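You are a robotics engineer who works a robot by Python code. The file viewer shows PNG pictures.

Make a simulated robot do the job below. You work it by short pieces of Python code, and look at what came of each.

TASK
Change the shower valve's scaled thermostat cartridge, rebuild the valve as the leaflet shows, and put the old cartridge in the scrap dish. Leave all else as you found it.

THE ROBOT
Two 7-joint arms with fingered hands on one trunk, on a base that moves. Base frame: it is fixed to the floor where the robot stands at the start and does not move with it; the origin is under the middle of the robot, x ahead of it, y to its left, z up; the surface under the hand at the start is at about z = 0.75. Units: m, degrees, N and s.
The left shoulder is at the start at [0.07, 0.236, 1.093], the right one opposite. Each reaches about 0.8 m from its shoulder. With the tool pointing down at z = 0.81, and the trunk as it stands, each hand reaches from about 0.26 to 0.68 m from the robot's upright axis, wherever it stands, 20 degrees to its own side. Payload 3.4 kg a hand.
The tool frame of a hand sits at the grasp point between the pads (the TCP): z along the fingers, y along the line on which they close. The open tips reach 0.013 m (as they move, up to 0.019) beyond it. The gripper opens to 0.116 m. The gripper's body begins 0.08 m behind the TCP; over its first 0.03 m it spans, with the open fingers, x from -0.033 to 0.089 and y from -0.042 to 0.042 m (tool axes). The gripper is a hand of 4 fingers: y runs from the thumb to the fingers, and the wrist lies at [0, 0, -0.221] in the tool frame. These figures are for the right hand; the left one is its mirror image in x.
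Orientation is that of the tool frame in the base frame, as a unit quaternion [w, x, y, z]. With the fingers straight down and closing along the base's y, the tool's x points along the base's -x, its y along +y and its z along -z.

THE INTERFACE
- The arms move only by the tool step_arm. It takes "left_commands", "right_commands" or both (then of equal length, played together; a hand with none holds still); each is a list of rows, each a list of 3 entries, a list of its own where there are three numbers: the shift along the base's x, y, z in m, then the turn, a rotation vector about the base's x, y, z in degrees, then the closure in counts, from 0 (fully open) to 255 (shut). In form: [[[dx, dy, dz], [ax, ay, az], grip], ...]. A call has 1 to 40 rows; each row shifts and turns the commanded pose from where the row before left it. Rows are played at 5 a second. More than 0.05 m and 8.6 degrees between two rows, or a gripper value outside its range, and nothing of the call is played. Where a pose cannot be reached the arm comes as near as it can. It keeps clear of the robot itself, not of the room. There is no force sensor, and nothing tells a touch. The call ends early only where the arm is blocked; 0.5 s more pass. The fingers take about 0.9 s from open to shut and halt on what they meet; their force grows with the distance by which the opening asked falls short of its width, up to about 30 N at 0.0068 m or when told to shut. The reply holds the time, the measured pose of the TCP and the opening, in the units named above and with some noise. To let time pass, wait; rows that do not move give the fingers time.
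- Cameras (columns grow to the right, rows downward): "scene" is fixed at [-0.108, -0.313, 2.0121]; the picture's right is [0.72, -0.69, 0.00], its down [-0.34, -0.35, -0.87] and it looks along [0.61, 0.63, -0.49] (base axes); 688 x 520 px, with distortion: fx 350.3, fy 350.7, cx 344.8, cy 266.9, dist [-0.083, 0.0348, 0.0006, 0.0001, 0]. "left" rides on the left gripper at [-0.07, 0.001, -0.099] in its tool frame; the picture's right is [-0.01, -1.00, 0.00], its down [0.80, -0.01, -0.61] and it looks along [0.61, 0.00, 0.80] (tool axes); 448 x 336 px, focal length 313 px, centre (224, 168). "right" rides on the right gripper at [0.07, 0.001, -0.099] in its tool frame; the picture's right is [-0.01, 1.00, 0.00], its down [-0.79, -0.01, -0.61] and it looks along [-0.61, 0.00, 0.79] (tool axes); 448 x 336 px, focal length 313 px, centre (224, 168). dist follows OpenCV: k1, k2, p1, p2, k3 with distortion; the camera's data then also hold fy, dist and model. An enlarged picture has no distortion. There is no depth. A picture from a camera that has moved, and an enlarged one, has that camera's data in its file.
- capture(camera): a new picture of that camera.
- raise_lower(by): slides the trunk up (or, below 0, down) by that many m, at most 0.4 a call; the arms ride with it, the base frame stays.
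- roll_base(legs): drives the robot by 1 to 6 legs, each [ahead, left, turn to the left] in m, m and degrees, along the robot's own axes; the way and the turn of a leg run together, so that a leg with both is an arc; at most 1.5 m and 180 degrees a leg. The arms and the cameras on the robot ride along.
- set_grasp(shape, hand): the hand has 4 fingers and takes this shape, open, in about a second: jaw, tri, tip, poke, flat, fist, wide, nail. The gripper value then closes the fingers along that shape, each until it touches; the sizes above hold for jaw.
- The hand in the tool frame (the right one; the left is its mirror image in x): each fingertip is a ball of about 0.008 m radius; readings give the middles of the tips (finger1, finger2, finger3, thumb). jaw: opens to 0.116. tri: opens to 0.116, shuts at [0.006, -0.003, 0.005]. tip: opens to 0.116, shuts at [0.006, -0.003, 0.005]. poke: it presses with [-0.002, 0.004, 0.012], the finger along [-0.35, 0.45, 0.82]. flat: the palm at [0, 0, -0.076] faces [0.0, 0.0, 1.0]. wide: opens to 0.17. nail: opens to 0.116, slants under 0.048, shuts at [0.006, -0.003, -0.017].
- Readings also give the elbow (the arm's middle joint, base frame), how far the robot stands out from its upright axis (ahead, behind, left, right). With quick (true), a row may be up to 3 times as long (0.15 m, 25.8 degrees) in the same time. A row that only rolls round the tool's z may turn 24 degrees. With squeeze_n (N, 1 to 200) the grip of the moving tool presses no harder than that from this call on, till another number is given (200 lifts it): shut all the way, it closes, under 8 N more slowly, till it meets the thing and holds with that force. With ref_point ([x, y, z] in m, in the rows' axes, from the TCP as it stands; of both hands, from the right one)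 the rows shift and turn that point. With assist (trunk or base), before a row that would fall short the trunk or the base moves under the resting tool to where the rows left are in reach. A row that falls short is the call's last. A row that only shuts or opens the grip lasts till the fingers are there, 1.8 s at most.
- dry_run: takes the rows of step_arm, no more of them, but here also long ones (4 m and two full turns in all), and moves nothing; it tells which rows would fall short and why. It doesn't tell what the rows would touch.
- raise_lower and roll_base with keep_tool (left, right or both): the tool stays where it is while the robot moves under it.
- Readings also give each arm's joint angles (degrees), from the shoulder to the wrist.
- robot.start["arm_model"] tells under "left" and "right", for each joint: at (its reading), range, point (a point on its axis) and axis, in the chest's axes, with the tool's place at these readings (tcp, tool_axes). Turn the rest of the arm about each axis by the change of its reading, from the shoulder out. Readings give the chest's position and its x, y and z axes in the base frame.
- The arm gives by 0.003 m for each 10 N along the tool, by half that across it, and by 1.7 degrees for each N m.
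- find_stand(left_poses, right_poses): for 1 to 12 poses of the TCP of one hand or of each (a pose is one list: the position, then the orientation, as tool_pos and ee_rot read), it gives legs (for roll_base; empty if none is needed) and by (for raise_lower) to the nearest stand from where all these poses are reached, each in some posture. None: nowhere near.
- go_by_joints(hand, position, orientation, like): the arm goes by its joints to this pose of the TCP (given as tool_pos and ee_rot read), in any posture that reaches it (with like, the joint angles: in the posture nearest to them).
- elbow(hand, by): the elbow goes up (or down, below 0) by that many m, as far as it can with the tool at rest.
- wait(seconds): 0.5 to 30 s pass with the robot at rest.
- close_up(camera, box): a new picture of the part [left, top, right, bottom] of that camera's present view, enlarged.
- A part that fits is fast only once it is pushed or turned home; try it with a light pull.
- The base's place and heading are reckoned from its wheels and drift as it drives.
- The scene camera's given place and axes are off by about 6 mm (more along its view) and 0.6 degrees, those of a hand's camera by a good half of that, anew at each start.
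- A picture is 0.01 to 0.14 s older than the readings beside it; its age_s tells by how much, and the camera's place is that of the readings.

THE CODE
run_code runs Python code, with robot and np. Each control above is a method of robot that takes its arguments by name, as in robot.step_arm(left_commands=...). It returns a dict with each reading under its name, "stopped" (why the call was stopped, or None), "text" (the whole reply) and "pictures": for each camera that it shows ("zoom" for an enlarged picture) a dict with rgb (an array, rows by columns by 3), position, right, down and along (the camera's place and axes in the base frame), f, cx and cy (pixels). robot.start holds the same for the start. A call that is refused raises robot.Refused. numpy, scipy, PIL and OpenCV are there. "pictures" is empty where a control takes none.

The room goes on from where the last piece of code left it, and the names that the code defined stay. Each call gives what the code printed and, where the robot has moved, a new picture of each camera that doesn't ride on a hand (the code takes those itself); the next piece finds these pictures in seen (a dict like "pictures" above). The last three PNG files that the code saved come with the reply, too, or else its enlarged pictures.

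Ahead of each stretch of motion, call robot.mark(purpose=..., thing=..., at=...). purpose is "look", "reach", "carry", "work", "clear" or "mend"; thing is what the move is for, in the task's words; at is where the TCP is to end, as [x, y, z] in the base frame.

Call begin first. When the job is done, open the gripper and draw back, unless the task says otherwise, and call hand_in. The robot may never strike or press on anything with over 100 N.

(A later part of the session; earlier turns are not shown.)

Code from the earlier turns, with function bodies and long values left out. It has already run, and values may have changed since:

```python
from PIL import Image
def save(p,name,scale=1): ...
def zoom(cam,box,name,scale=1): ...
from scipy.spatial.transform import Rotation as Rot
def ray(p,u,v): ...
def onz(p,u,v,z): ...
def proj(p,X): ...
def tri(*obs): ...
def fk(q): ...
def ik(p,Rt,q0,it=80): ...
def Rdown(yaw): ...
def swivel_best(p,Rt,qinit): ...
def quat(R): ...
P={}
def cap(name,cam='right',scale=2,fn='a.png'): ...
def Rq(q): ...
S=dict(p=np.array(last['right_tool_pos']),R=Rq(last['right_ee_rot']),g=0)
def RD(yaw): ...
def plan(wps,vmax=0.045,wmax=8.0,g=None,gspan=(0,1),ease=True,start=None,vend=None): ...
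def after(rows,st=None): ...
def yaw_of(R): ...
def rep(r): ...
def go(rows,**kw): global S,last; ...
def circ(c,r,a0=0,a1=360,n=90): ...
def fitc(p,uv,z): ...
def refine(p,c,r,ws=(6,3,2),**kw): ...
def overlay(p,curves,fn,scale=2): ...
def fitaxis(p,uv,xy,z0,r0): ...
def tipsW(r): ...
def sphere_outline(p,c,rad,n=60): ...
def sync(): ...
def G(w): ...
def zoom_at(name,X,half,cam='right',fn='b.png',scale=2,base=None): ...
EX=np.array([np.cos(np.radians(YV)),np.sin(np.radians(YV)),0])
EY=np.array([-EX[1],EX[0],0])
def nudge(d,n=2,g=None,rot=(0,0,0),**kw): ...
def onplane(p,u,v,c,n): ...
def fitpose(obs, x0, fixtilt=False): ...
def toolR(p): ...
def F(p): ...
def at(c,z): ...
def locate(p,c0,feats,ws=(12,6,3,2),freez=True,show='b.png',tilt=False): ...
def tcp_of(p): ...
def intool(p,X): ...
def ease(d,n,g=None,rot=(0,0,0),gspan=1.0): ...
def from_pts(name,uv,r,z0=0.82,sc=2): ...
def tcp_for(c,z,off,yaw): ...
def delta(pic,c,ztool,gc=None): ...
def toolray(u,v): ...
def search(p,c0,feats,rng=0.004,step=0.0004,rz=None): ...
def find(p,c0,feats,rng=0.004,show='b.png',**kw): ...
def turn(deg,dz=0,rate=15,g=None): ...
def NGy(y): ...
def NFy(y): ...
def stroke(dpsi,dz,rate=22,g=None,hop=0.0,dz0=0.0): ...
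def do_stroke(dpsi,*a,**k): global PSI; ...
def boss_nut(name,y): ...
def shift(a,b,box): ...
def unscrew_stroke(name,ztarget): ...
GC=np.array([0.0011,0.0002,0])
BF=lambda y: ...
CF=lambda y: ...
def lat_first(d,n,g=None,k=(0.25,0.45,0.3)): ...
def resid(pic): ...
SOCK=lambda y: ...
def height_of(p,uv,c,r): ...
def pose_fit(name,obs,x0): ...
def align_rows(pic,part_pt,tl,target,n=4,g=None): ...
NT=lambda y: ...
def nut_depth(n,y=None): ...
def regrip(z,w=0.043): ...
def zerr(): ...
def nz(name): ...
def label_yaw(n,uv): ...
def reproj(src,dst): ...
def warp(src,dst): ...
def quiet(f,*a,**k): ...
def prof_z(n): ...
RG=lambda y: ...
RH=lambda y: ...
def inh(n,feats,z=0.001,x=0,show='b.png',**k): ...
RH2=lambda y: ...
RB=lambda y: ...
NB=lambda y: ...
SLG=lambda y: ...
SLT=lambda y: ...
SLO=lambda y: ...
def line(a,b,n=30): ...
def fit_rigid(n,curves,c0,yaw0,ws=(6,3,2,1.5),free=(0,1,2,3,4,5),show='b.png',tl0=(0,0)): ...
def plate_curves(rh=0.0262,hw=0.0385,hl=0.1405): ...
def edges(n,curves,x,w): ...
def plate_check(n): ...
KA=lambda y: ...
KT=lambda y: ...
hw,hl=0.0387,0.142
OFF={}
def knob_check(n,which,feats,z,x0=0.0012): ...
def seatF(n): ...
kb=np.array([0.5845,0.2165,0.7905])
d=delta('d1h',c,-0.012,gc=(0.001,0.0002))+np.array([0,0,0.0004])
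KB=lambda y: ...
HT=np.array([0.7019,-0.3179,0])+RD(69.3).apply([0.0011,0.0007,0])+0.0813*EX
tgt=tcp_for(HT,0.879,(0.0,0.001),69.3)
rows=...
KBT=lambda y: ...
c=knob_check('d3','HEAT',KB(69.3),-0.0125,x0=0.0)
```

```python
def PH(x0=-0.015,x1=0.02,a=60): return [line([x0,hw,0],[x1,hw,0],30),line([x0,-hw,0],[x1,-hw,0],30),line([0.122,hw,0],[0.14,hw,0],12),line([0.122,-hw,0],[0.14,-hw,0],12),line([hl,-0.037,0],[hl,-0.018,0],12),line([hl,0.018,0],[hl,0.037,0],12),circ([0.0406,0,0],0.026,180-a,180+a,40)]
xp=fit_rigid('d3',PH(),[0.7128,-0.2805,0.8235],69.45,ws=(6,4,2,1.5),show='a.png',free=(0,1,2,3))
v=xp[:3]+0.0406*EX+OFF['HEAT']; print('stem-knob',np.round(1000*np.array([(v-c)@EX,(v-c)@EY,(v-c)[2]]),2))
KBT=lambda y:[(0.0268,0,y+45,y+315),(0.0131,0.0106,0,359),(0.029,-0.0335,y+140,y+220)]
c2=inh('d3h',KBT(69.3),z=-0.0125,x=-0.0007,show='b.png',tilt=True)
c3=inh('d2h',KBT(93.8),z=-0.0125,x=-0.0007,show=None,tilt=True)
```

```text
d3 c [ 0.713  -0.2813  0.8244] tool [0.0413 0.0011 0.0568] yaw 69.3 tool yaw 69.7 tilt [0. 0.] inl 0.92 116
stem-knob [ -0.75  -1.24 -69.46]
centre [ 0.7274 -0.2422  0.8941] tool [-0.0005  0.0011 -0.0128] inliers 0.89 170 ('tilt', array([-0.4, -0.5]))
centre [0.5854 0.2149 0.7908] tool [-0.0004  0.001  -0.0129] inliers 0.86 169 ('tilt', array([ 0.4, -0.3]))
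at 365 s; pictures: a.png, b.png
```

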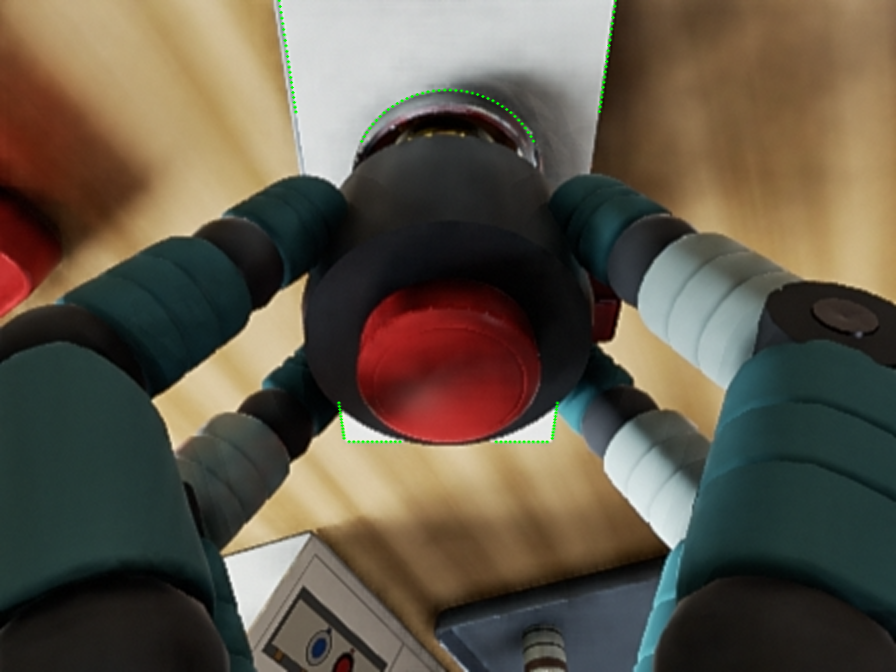

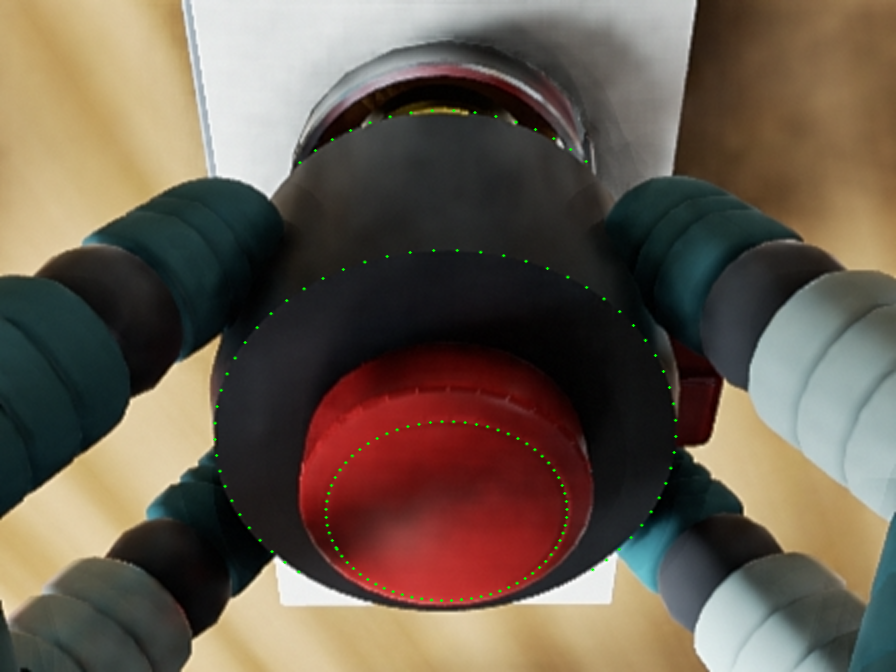

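```python
go(lat_first(-0.0003*EY-0.0009*EX+np.array([0,0,-0.0065]),3,k=(0.5,0.5)))
c=knob_check('d4','HEAT',KB(69.3),-0.0125,x0=-0.0006)
xp=fit_rigid('d4',PH(-0.012,0.018,50),[0.7128,-0.2805,0.8235],69.45,ws=(6,4,2,1.5),show='a.png',free=(0,1,2,3))
v=xp[:3]+0.0406*EX+OFF['HEAT']; print('stem-knob',np.round(1000*np.array([(v-c)@EX,(v-c)@EY,(v-c)[2]]),2),resid('d4'))
```

```text
t 366.1 stopped None pos [ 0.7301 -0.2441  0.8745] cmd [ 0.7305 -0.2439  0.8725] err mm [-0.4 -0.2  2. ] yaw 69.8 rot err [0.25 0.04 0.5 ] w 0.0387 
  q [71.3, 131.6, -87.8, 88.2, -77.0, 78.6, 27.2] elbow [0.4308, -0.2527, 1.1474] chest [0.1196, 0.0979, 1.0974] 
  tips [[0.019, 0.027, 0.0045], [-0.0192, 0.0274, 0.0045], [-0.0191, -0.0262, 0.0038], [0.0186, -0.0246, 0.0031]]
knob [ 0.7268 -0.2422  0.8854] [-0.0007  0.0011 -0.0126]
d4 c [ 0.7119 -0.2807  0.823 ] tool [0.0406 0.0017 0.0498] yaw 69.45 tool yaw 69.8 tilt [0. 0.] inl 0.98 118
stem-knob [ -0.19  -0.45 -62.4 ] [-0.0017  0.0003  0.0012]
at 366 s; pictures: scene, b.png, a.png
```

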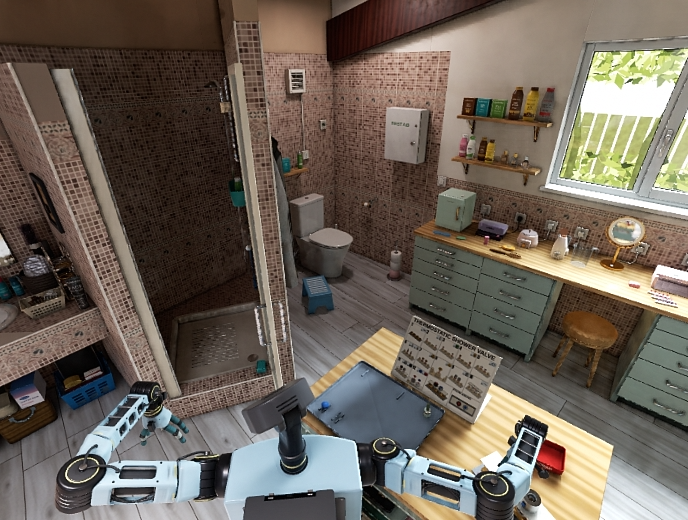

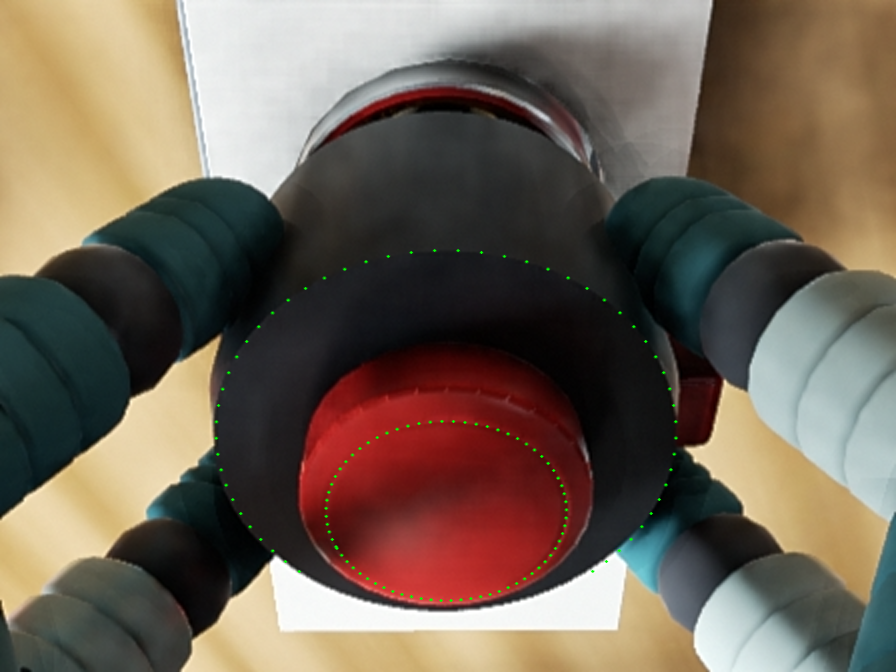

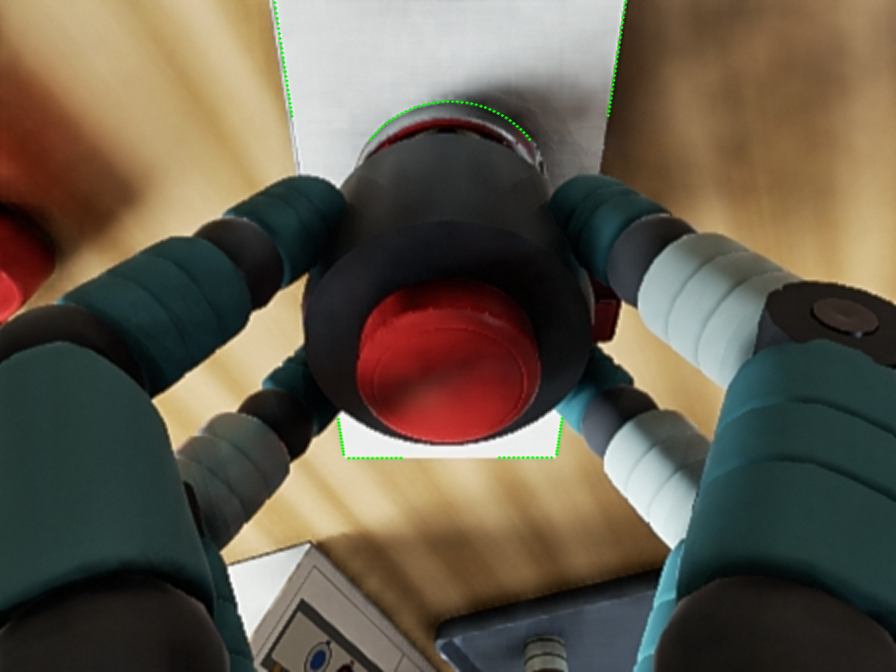

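```python
go(lat_first(-0.0002*EY-0.0001*EX+np.array([0,0,-0.017]),6,k=(0.7,0.3)))
c=knob_check('d5','HEAT',KB(69.3),-0.0125,x0=-0.0006); r5=resid('d5'); print(r5)
PH2=[line([0.0,hw,0],[0.02,hw,0],30),line([0.0,-hw,0],[0.02,-hw,0],30),line([0.112,hw,0],[0.14,hw,0],15),line([0.112,-hw,0],[0.14,-hw,0],15),line([hl,-0.035,0],[hl,0.035,0],25)]
def seatH(n):
    c=knob_check(n,'HEAT',KB(69.3),-0.013,x0=-0.0003)
    xp=quiet(fit_rigid,n,PH2,[0.713,-0.280,0.8235],69.45,ws=(6,4,2,1.5),show='a.png',free=(0,1,2,3))
    print('knob above plate',round(c[2]-xp[2],4),'resid',resid(n),'plate',xp[:3])
if r5[2]<0.0025:
    robot.mark(purpose='work',thing='black knob',at=[0.7306,-0.244,0.848])
    go(ease([0,0,-0.0115],5)); seatH('d6')
```

```text
t 367.8 stopped None pos [ 0.7302 -0.244   0.8581] cmd [ 0.7306 -0.2441  0.8555] err mm [-0.4  0.1  2.6] yaw 69.2 rot err [ 0.25  0.04 -0.08] w 0.0358 
  q [73.0, 130.6, -90.8, 87.8, -78.1, 76.8, 27.9] elbow [0.4305, -0.2524, 1.1419] chest [0.1195, 0.0979, 1.0973] 
  tips [[0.0183, 0.0253, 0.0044], [-0.0189, 0.0244, 0.0039], [-0.0196, -0.0234, 0.004], [0.0194, -0.0223, 0.0025]]
knob [ 0.7286 -0.242   0.87  ] [-0.0002  0.0007 -0.0131]
[-0.0009  0.0009  0.002 ]
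t 369.1 stopped None pos [ 0.7291 -0.2434  0.8473] cmd [ 0.7306 -0.2441  0.844 ] err mm [-1.5  0.7  3.3] yaw 69.4 rot err [ 0.13 -0.19  0.08] w 0.035 
  q [73.2, 130.1, -92.6, 87.4, -78.1, 75.2, 27.7] elbow [0.435, -0.2532, 1.1406] chest [0.1196, 0.0976, 1.0963] 
  tips [[0.0189, 0.023, 0.0045], [-0.0189, 0.0231, 0.0044], [-0.0198, -0.0231, 0.0034], [0.0185, -0.0226, 0.0023]]
knob [ 0.7277 -0.2434  0.8613] [-0.0001  0.0006 -0.0137]
knob above plate 0.0366 resid [-0.002   0.0005  0.0035] plate [ 0.7125 -0.2808  0.8247]
at 369 s; pictures: scene, b.png, a.png
```

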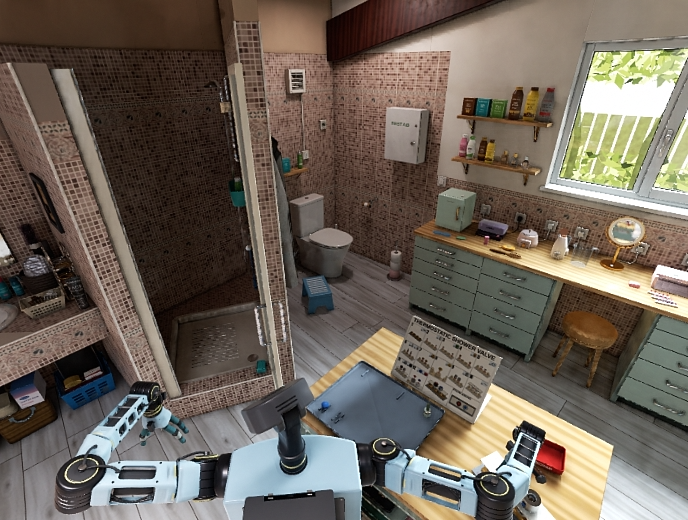

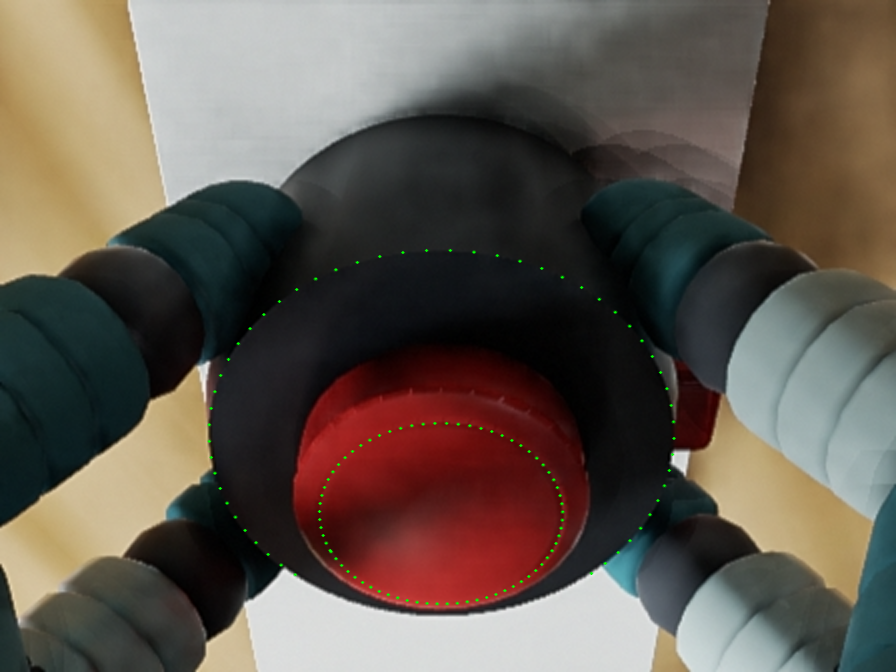

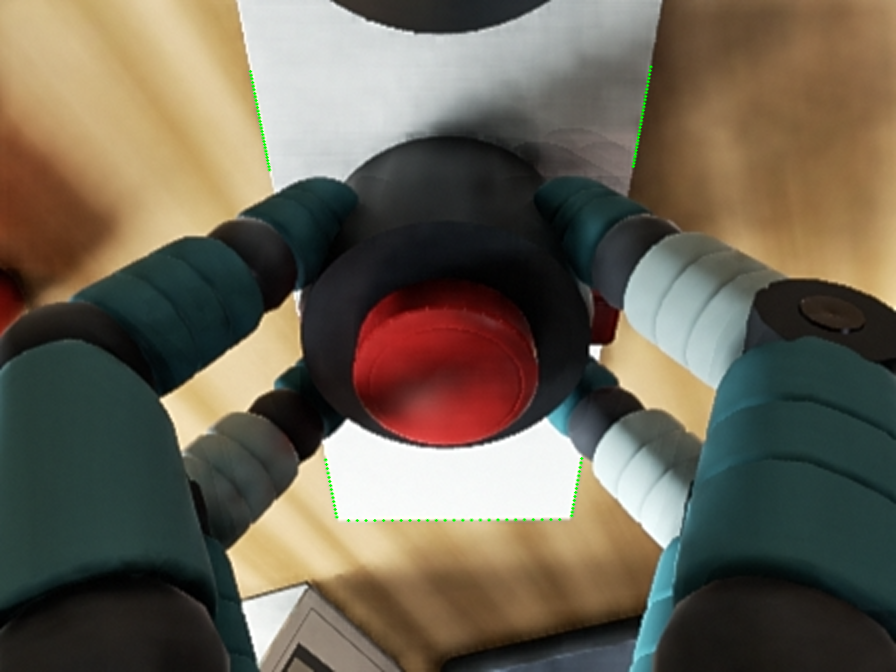

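```python
go([[[0,0,-0.002],[0,0,0],255],[[0,0,0],[0,0,0],255]]+ease([0,0,0.0076],3))
seatH('d7')
print(shift('d6','d7',[160,245,200,270]),shift('d6','d7',[180,2,260,24]),shift('d6','d7',[175,135,275,225]))
```

```text
t 370.4 stopped None pos [ 0.7304 -0.2439  0.8497] cmd [ 0.7306 -0.2441  0.8496] err mm [-0.2  0.2  0.1] yaw 69.2 rot err [ 0.19  0.13 -0.08] w 0.0348 
  q [72.9, 130.4, -92.1, 87.8, -77.9, 75.5, 27.8] elbow [0.4329, -0.2537, 1.141] chest [0.121, 0.0972, 1.0962] 
  tips [[0.0189, 0.023, 0.0045], [-0.0189, 0.0231, 0.0044], [-0.0198, -0.0231, 0.0034], [0.0185, -0.0226, 0.0023]]
knob [ 0.7273 -0.2451  0.8614] [-0.0001  0.0006 -0.0133]
knob above plate 0.037 resid [-0.0015 -0.0005 -0.0007] plate [ 0.712  -0.2825  0.8244]
(array([-0.39, -0.71]), 0.998) (array([ 0.03, -0.42]), 0.998) (array([ 0.09, -0.73]), 0.998)
at 370 s; pictures: scene, b.png, a.png
```

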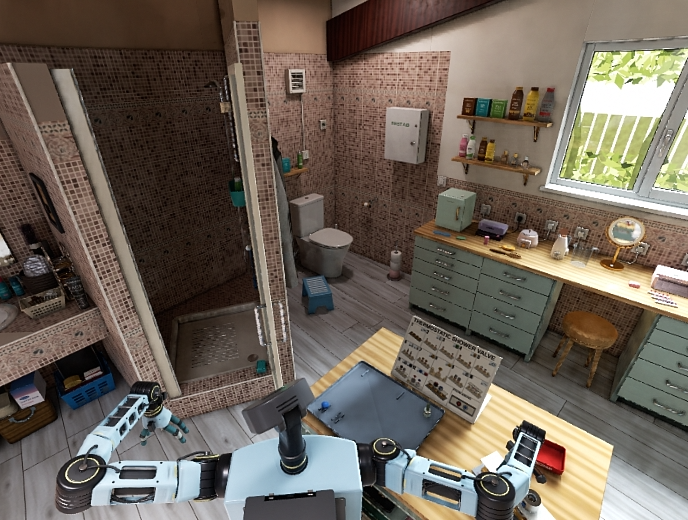

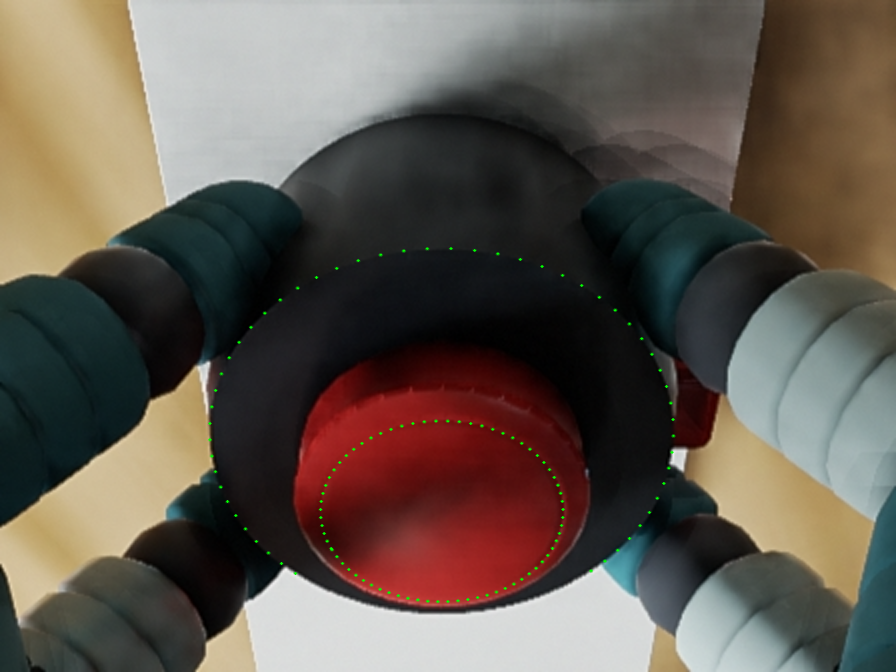

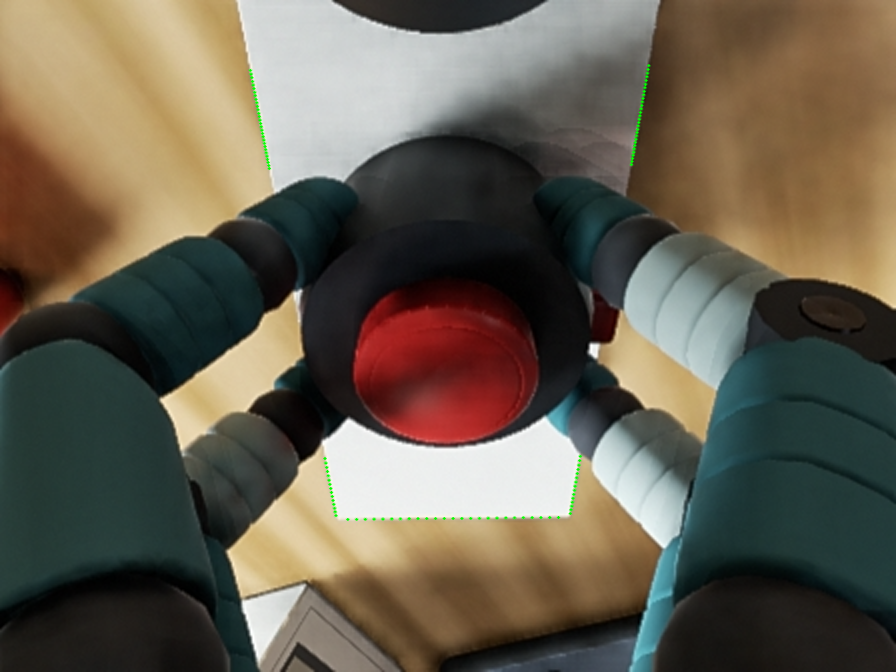

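```python
for n in ['a1','a2','a3','r1','v5','v6']: print(n,tcp_of(n),round(yaw_of(Rot.from_matrix(toolR(P[n]))),1))
Image.fromarray(np.vstack([np.hstack([P['v6b']['rgb'],P['a1z']['rgb']]),np.hstack([P['a2z']['rgb'],P['a3z']['rgb']])]).astype(np.uint8)).resize((1344,1008),Image.LANCZOS).save('a.png')
zoom_at('cap_s',[0.517,0.456,0.775],10,cam='scene',fn='b.png',scale=1)
```

```text
a1 [0.5178 0.4572 0.8047] 93.4
a2 [0.5156 0.4562 0.786 ] 93.4
a3 [0.5157 0.4566 0.7858] 93.4
r1 [ 0.7274 -0.2396  0.8932] 69.4
v5 [ 0.7011 -0.3166  0.873 ] 69.4
v6 [ 0.701  -0.3171  0.899 ] 69.2
at 370 s; pictures: a.png, b.png
```

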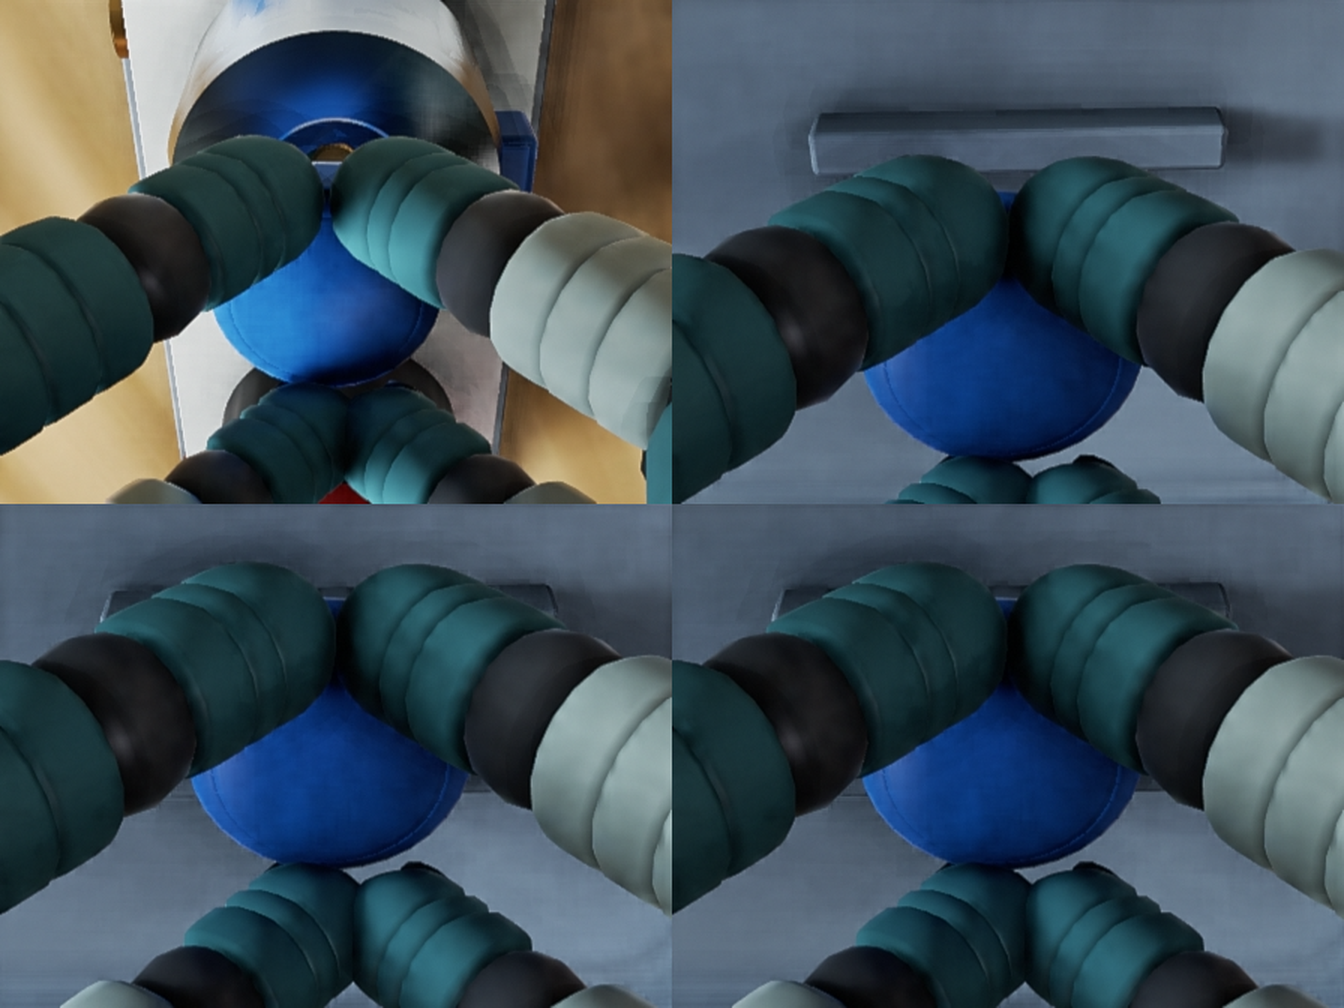

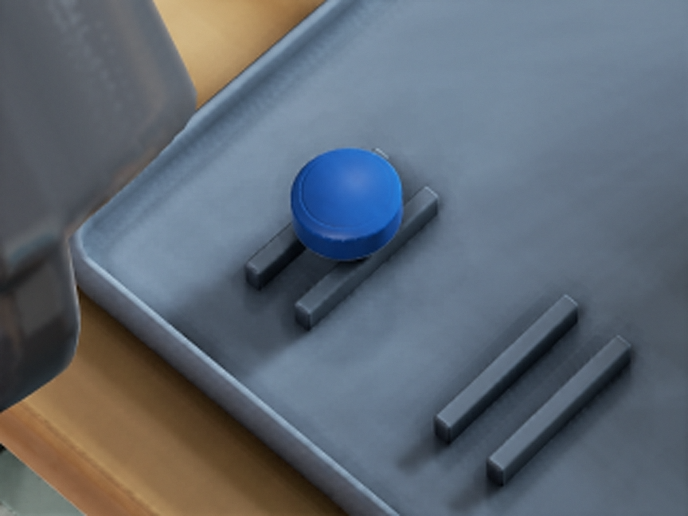

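```python
robot.mark(purpose='clear',thing='black knob',at=[0.7306,-0.2441,0.895])
go([[[0,0,-0.001],[0,0,0],G(0.045)],[[0,0,0],[0,0,0],G(0.064)]])
cap('d8',fn='c.png')
cb=np.array([0.517,0.4565,0.771])
tgt=tcp_for(cb,0.806,GC,93.8)
robot.mark(purpose='reach',thing='blue cap',at=list(map(float,tcp_for(cb,0.7835,GC,93.8))))
rows=plan([(S['p']+[0,0,0.045],S['R']),(np.array([0.68,-0.10,0.905]),RD(75)),(at(tgt,0.86)+[0.018,-0.07,0],RD(92)),(tgt,RD(93.8))],g=G(0.03),gspan=(0.35,0.8))
print(len(rows)); go(rows)
cap('e1',fn='a.png'); print(resid('e1'))
zoom_at('e1h',cb+[0,0,0.008],75,fn=None)
CB=lambda y:[(0.0131,0.0106,0,359),(0.0163,0.0085,y+60,y+300),(0.0163,0,y+130,y+230)]
c=find('e1h',cb,CB(93.8),show='b.png',tilt=True)
```

```text
t 371.4 stopped None pos [ 0.7307 -0.2435  0.8506] cmd [ 0.7306 -0.2441  0.8486] err mm [0.1 0.6 2. ] yaw 69.2 rot err [ 0.09  0.07 -0.08] w 0.0643 
  q [72.8, 130.3, -91.9, 87.7, -77.9, 75.6, 27.7] elbow [0.4331, -0.2521, 1.1416] chest [0.1208, 0.0976, 1.0965] 
  tips [[0.0187, 0.0412, 0.0043], [-0.0191, 0.0404, 0.0037], [-0.019, -0.04, 0.0048], [0.0179, -0.0405, 0.0046]]
20
t 376.1 stopped None pos [0.5143 0.4611 0.8104] cmd [0.5171 0.4576 0.806 ] err mm [-2.8  3.5  4.4] yaw 94.0 rot err [ 0.08 -0.08  0.17] w 0.0291 
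  q [71.3, 21.6, -74.4, 77.8, -108.9, 94.1, 100.6] elbow [0.5655, 0.1558, 1.0201] chest [0.1194, 0.0999, 1.0958] 
  tips [[0.0194, 0.0226, 0.0037], [-0.0187, 0.0226, 0.0038], [-0.0192, -0.0224, 0.0047], [0.0184, -0.0231, 0.0044]]
[-0.0031  0.0025  0.0036]
centre [0.5186 0.4572 0.7681] tool [ 0.0024 -0.0046  0.0407] inliers 0.87 187 ('tilt', array([ 1.1, -0.3]))
at 376 s; pictures: scene, c.png, a.png, b.png
```

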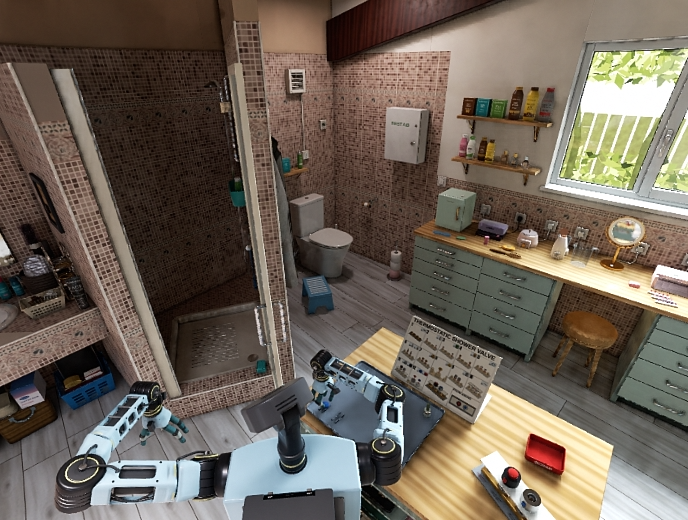

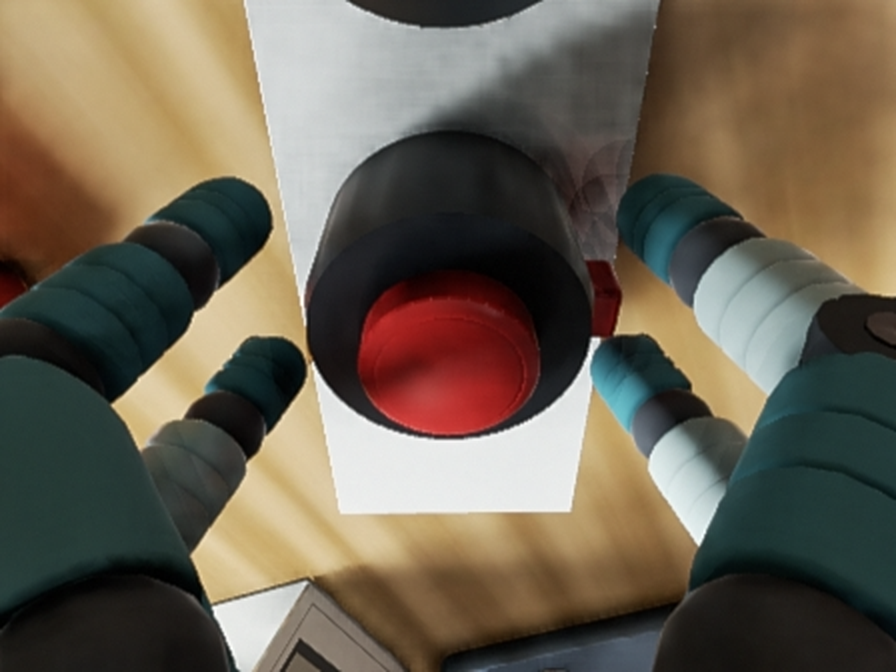

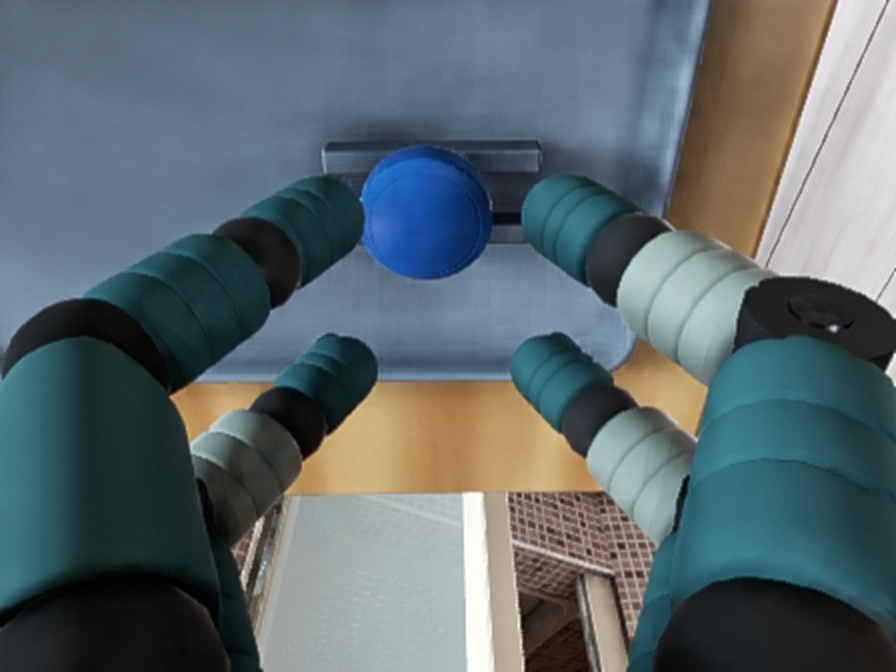

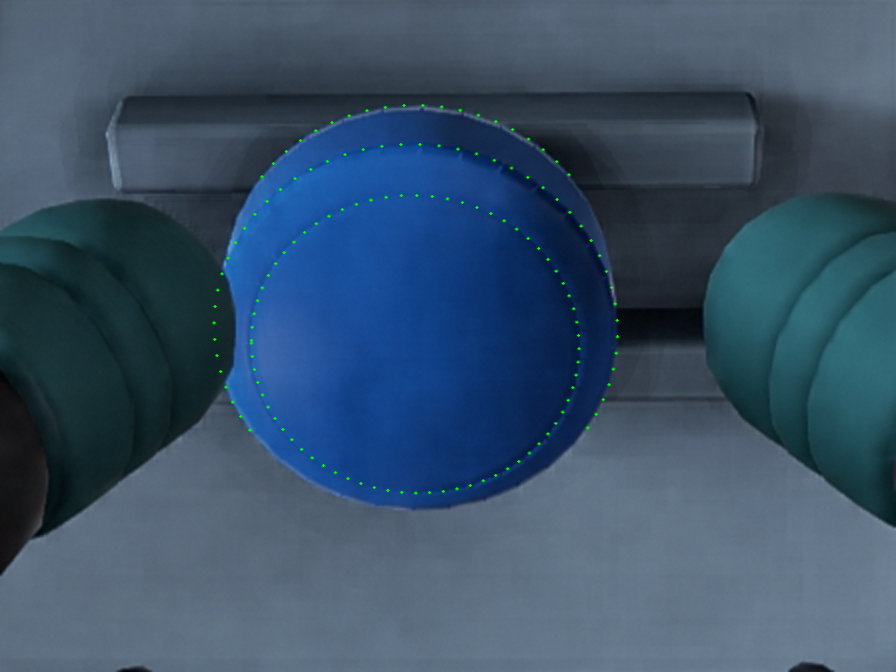

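```python
tgt=tcp_for([0.5183,0.4572],0.7865,(0.0008,0.0002),93.8)
go(lat_first(tgt-S['p'],5,g=G(0.027)))
zoom_at('e2h',cb+[0,0,0.008],75,fn=None); print(resid('e2h'))
c=find('e2h',[0.518,0.457,0.770],CB(93.8),show='b.png')
print(delta('e2h',c,0.012,gc=(0.0006,0.0002)))
```

```text
t 378.2 stopped None pos [0.5179 0.4577 0.7891] cmd [0.5184 0.458  0.7865] err mm [-0.5 -0.3  2.6] yaw 94.0 rot err [ 0.17 -0.16  0.17] w 0.0276 
  q [69.6, 21.8, -75.4, 77.1, -110.1, 91.7, 99.9] elbow [0.5646, 0.1504, 1.0112] chest [0.1194, 0.1, 1.0958] 
  tips [[0.0194, 0.0226, 0.0037], [-0.0187, 0.0226, 0.0038], [-0.0188, -0.0223, 0.0043], [0.0191, -0.0217, 0.0052]]
[-0.0012 -0.0009  0.0022]
centre [0.5184 0.455  0.7691] tool [ 0.0018 -0.0017  0.0193] inliers 0.9 147 
[ 0.002  -0.001  -0.0073]
at 378 s; pictures: scene, b.png
```

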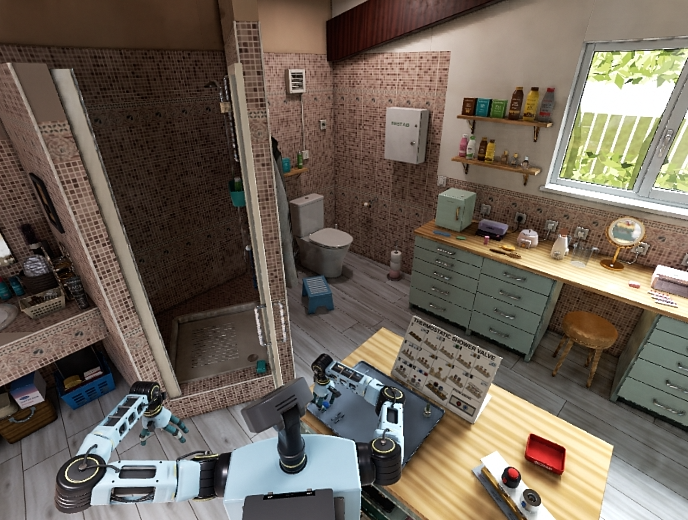

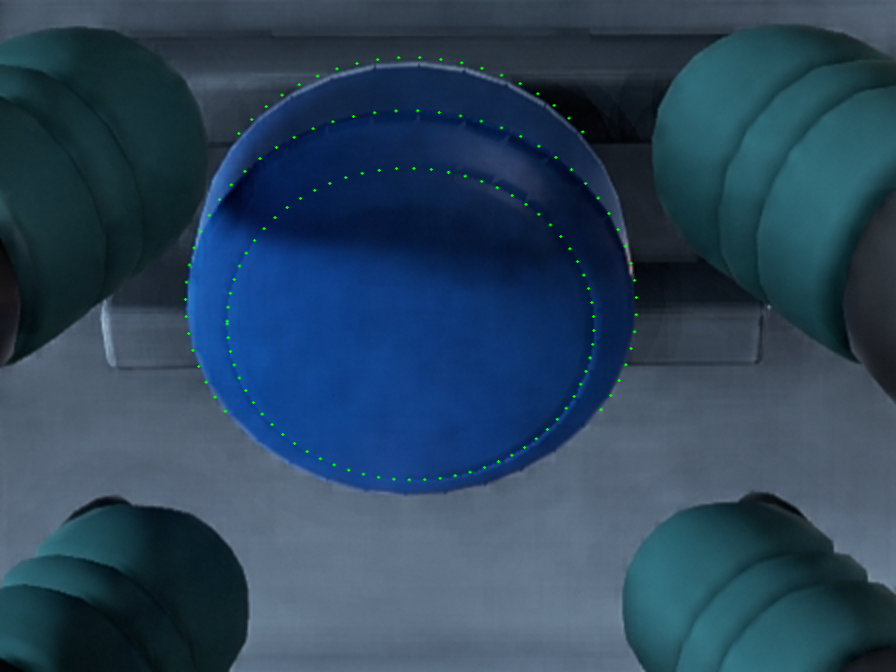

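```python
go(lat_first(np.array([0.0017,-0.0009,-0.0068]),3,g=G(0.025),k=(0.5,0.5)))
zoom_at('e3h',cb+[0,0,0.008],75,fn=None)
c=find('e3h',c,CB(93.8),show='a.png')
dd=delta('e3h',c,0.0118,gc=(0.0006,0.0002)); print(dd)
if np.abs(dd).max()<0.002:
    go([[list(map(float,dd*0.7)),[0,0,0],G(0.021)],[[0,0,0],[0,0,0],255]],squeeze_n=15)
    zoom_at('e4h',cb+[0,0,0.008],75,fn=None)
    CH=lambda y:[(0.0131,0.0106,y-100,y+100),(0.0163,0.0085,y-95,y-50),(0.0163,0.0085,y+50,y+95)]
    c=inh('e4h',CH(93.8),z=0.0118,x=0.0005,show='b.png')
```

```text
t 379.4 stopped None pos [0.5178 0.457  0.7821] cmd [0.5201 0.4571 0.7797] err mm [-2.3 -0.1  2.4] yaw 94.0 rot err [ 0.17 -0.16  0.17] w 0.0239 
  q [69.0, 21.9, -75.7, 76.7, -110.5, 91.0, 99.6] elbow [0.5609, 0.1515, 1.0084] chest [0.1194, 0.1, 1.0958] 
  tips [[0.0193, 0.0218, 0.0046], [-0.0185, 0.0198, 0.0044], [-0.0199, -0.0196, 0.0051], [0.0188, -0.021, 0.0047]]
centre [0.5175 0.4564 0.7697] tool [ 0.0004 -0.0009  0.0127] inliers 0.82 158 
[ 0.0011  0.0003 -0.0009]
t 380.6 stopped None pos [0.519 0.458 0.783] cmd [0.5209 0.4573 0.7791] err mm [-1.9  0.7  3.9] yaw 93.9 rot err [ 0.17 -0.16  0.09] w 0.0082 
  q [69.0, 22.0, -75.7, 76.6, -110.5, 90.9, 99.4] elbow [0.5609, 0.1515, 1.0084] chest [0.1194, 0.1, 1.0958] 
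  tips [[0.0183, 0.0113, 0.004], [-0.0191, 0.0099, 0.004], [-0.0189, -0.0119, 0.004], [0.0188, -0.0111, 0.0039]]
centre [0.5186 0.4567 0.769 ] tool [-0.      0.0001  0.0125] inliers 0.91 64
at 381 s; pictures: scene, a.png, b.png
```

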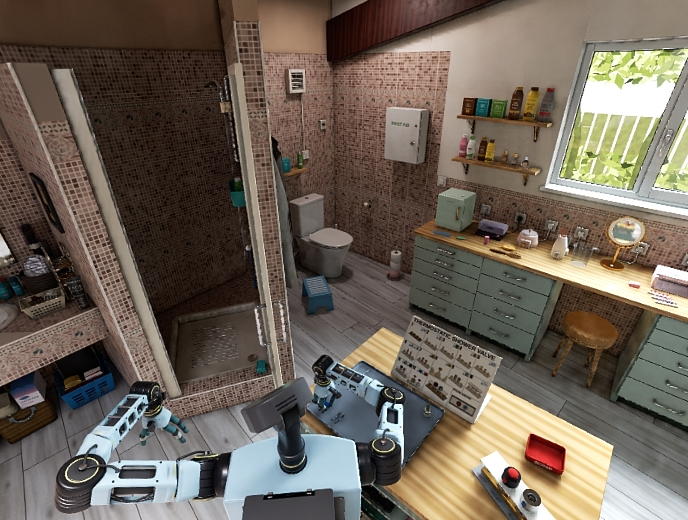

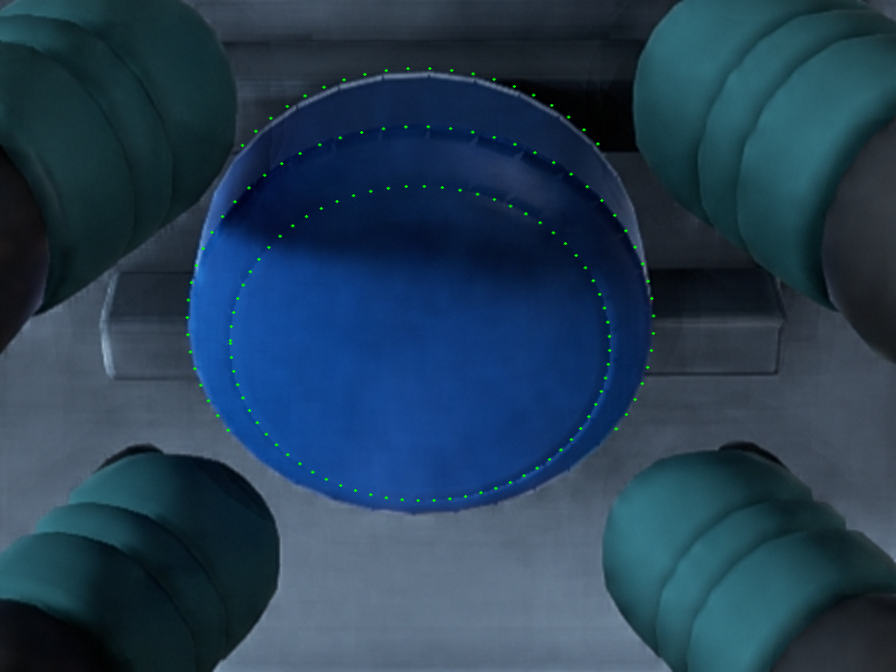

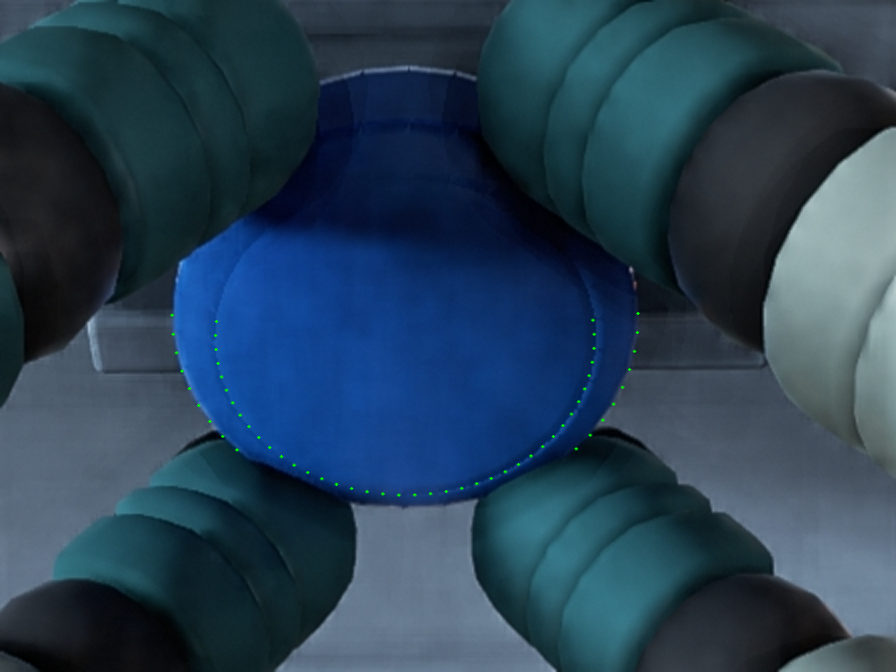

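```python
robot.mark(purpose='carry',thing='blue cap',at=[0.7015,-0.3175,0.8735])
go(ease([0,0,0.018],4))
zoom_at('e5h',tcp_of('e4h')+[0,0,0.015],75,fn=None)
c=inh('e5h',CH(93.8),z=0.0122,x=0.0,show='b.png',tilt=True)
c_old=inh('a1z',CH(93.8),z=0.0135,x=0.0,show='a.png',tilt=True)
```

```text
t 381.9 stopped None pos [0.5206 0.456  0.7987] cmd [0.5209 0.4573 0.7971] err mm [-0.3 -1.3  1.6] yaw 94.0 rot err [ 0.17 -0.16  0.17] w 0.0068 
  q [70.4, 22.4, -74.9, 77.7, -109.4, 92.8, 99.9] elbow [0.5647, 0.1536, 1.0168] chest [0.1194, 0.1, 1.0958] 
  tips [[0.0188, 0.0069, 0.0018], [-0.0195, 0.0042, 0.0018], [-0.0186, -0.0066, 0.0023], [0.0198, -0.005, 0.0013]]
centre [0.5202 0.4572 0.7827] tool [-0.0013 -0.0011  0.0166] inliers 0.92 62 ('tilt', array([-0.2,  0. ]))
centre [0.5187 0.4586 0.7857] tool [-0.0013 -0.001   0.019 ] inliers 0.88 52 ('tilt', array([1.9, 1.8]))
at 382 s; pictures: scene, b.png, a.png
```

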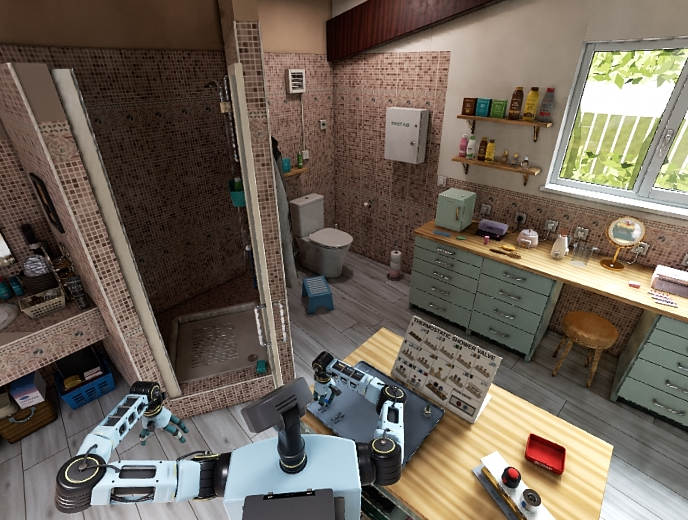

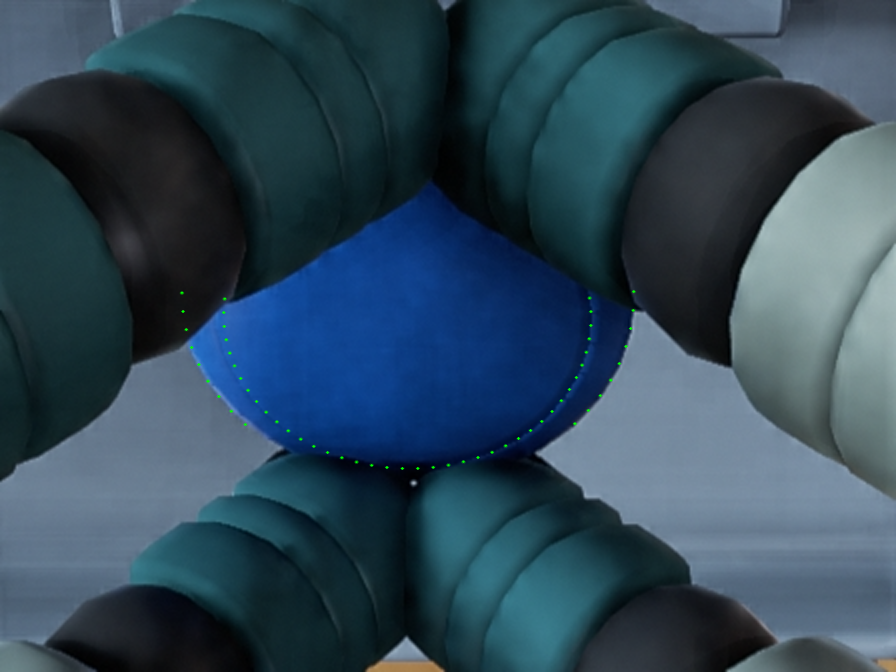

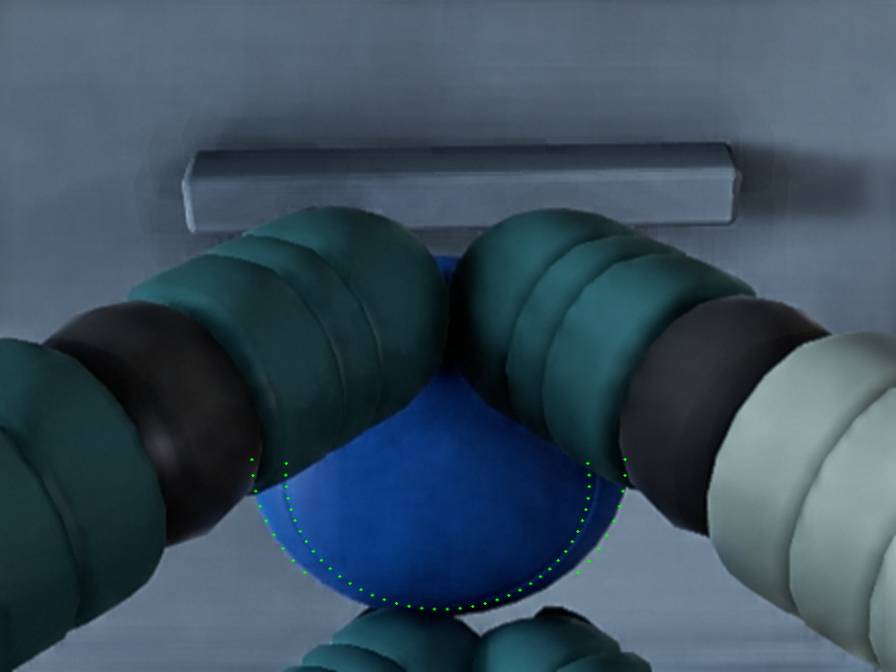

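```python
for n,y,z in [('v5b',69.3,0.013),('v6b',69.3,0.017),('v6c',69.3,0.017),('v6d',69.3,0.017),('a1z',93.8,0.018),('a2z',93.8,0.018),('a3z',93.8,0.018),('e5h',93.8,0.016)]:
    try:
        print(n,P[n].get('age_s'),P[n]['f'],end=' '); inh(n,CH(y),z=z,x=-0.001,show=None)
    except Exception as e: print(e)
ims=[warp(n,'e5h') for n in ['v5b','v6b','a1z','a3z']]+[P['e4h']['rgb'].astype(np.uint8),P['e5h']['rgb'].astype(np.uint8)]
Image.fromarray(np.vstack([np.hstack(ims[:3]),np.hstack(ims[3:])])).save('a.png')
```

```text
v5b 0.117 637.8 centre [ 0.7004 -0.3167  0.8583] tool [0.0003 0.0005 0.0147] inliers 0.78 49 
v6b 0.105 637.8 centre [ 0.7025 -0.3165  0.8789] tool [-0.0011 -0.0013  0.0202] inliers 0.75 52 
v6c 0.105 1753.8 centre [ 0.7015 -0.3223  0.8856] tool [ 0.0047 -0.0023  0.0134] inliers 1.0 1 
v6d 0.105 1403.1 centre [ 0.7019 -0.3176  0.8807] tool [ 0.0001 -0.0011  0.0183] inliers 0.94 33 
a1z 0.104 779.5 centre [0.5188 0.4588 0.7853] tool [-0.0015 -0.0012  0.0193] inliers 0.88 51 
a2z 0.124 779.5 centre [0.5168 0.4582 0.7665] tool [-0.0018 -0.0013  0.0195] inliers 0.84 58 
a3z 0.108 779.5 centre [0.5168 0.4585 0.7663] tool [-0.0018 -0.0014  0.0195] inliers 0.73 62 
e5h 0.109 931.2 centre [0.5202 0.4573 0.7825] tool [-0.0014 -0.0011  0.0167] inliers 0.91 64
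at 382 s; pictures: a.png
```

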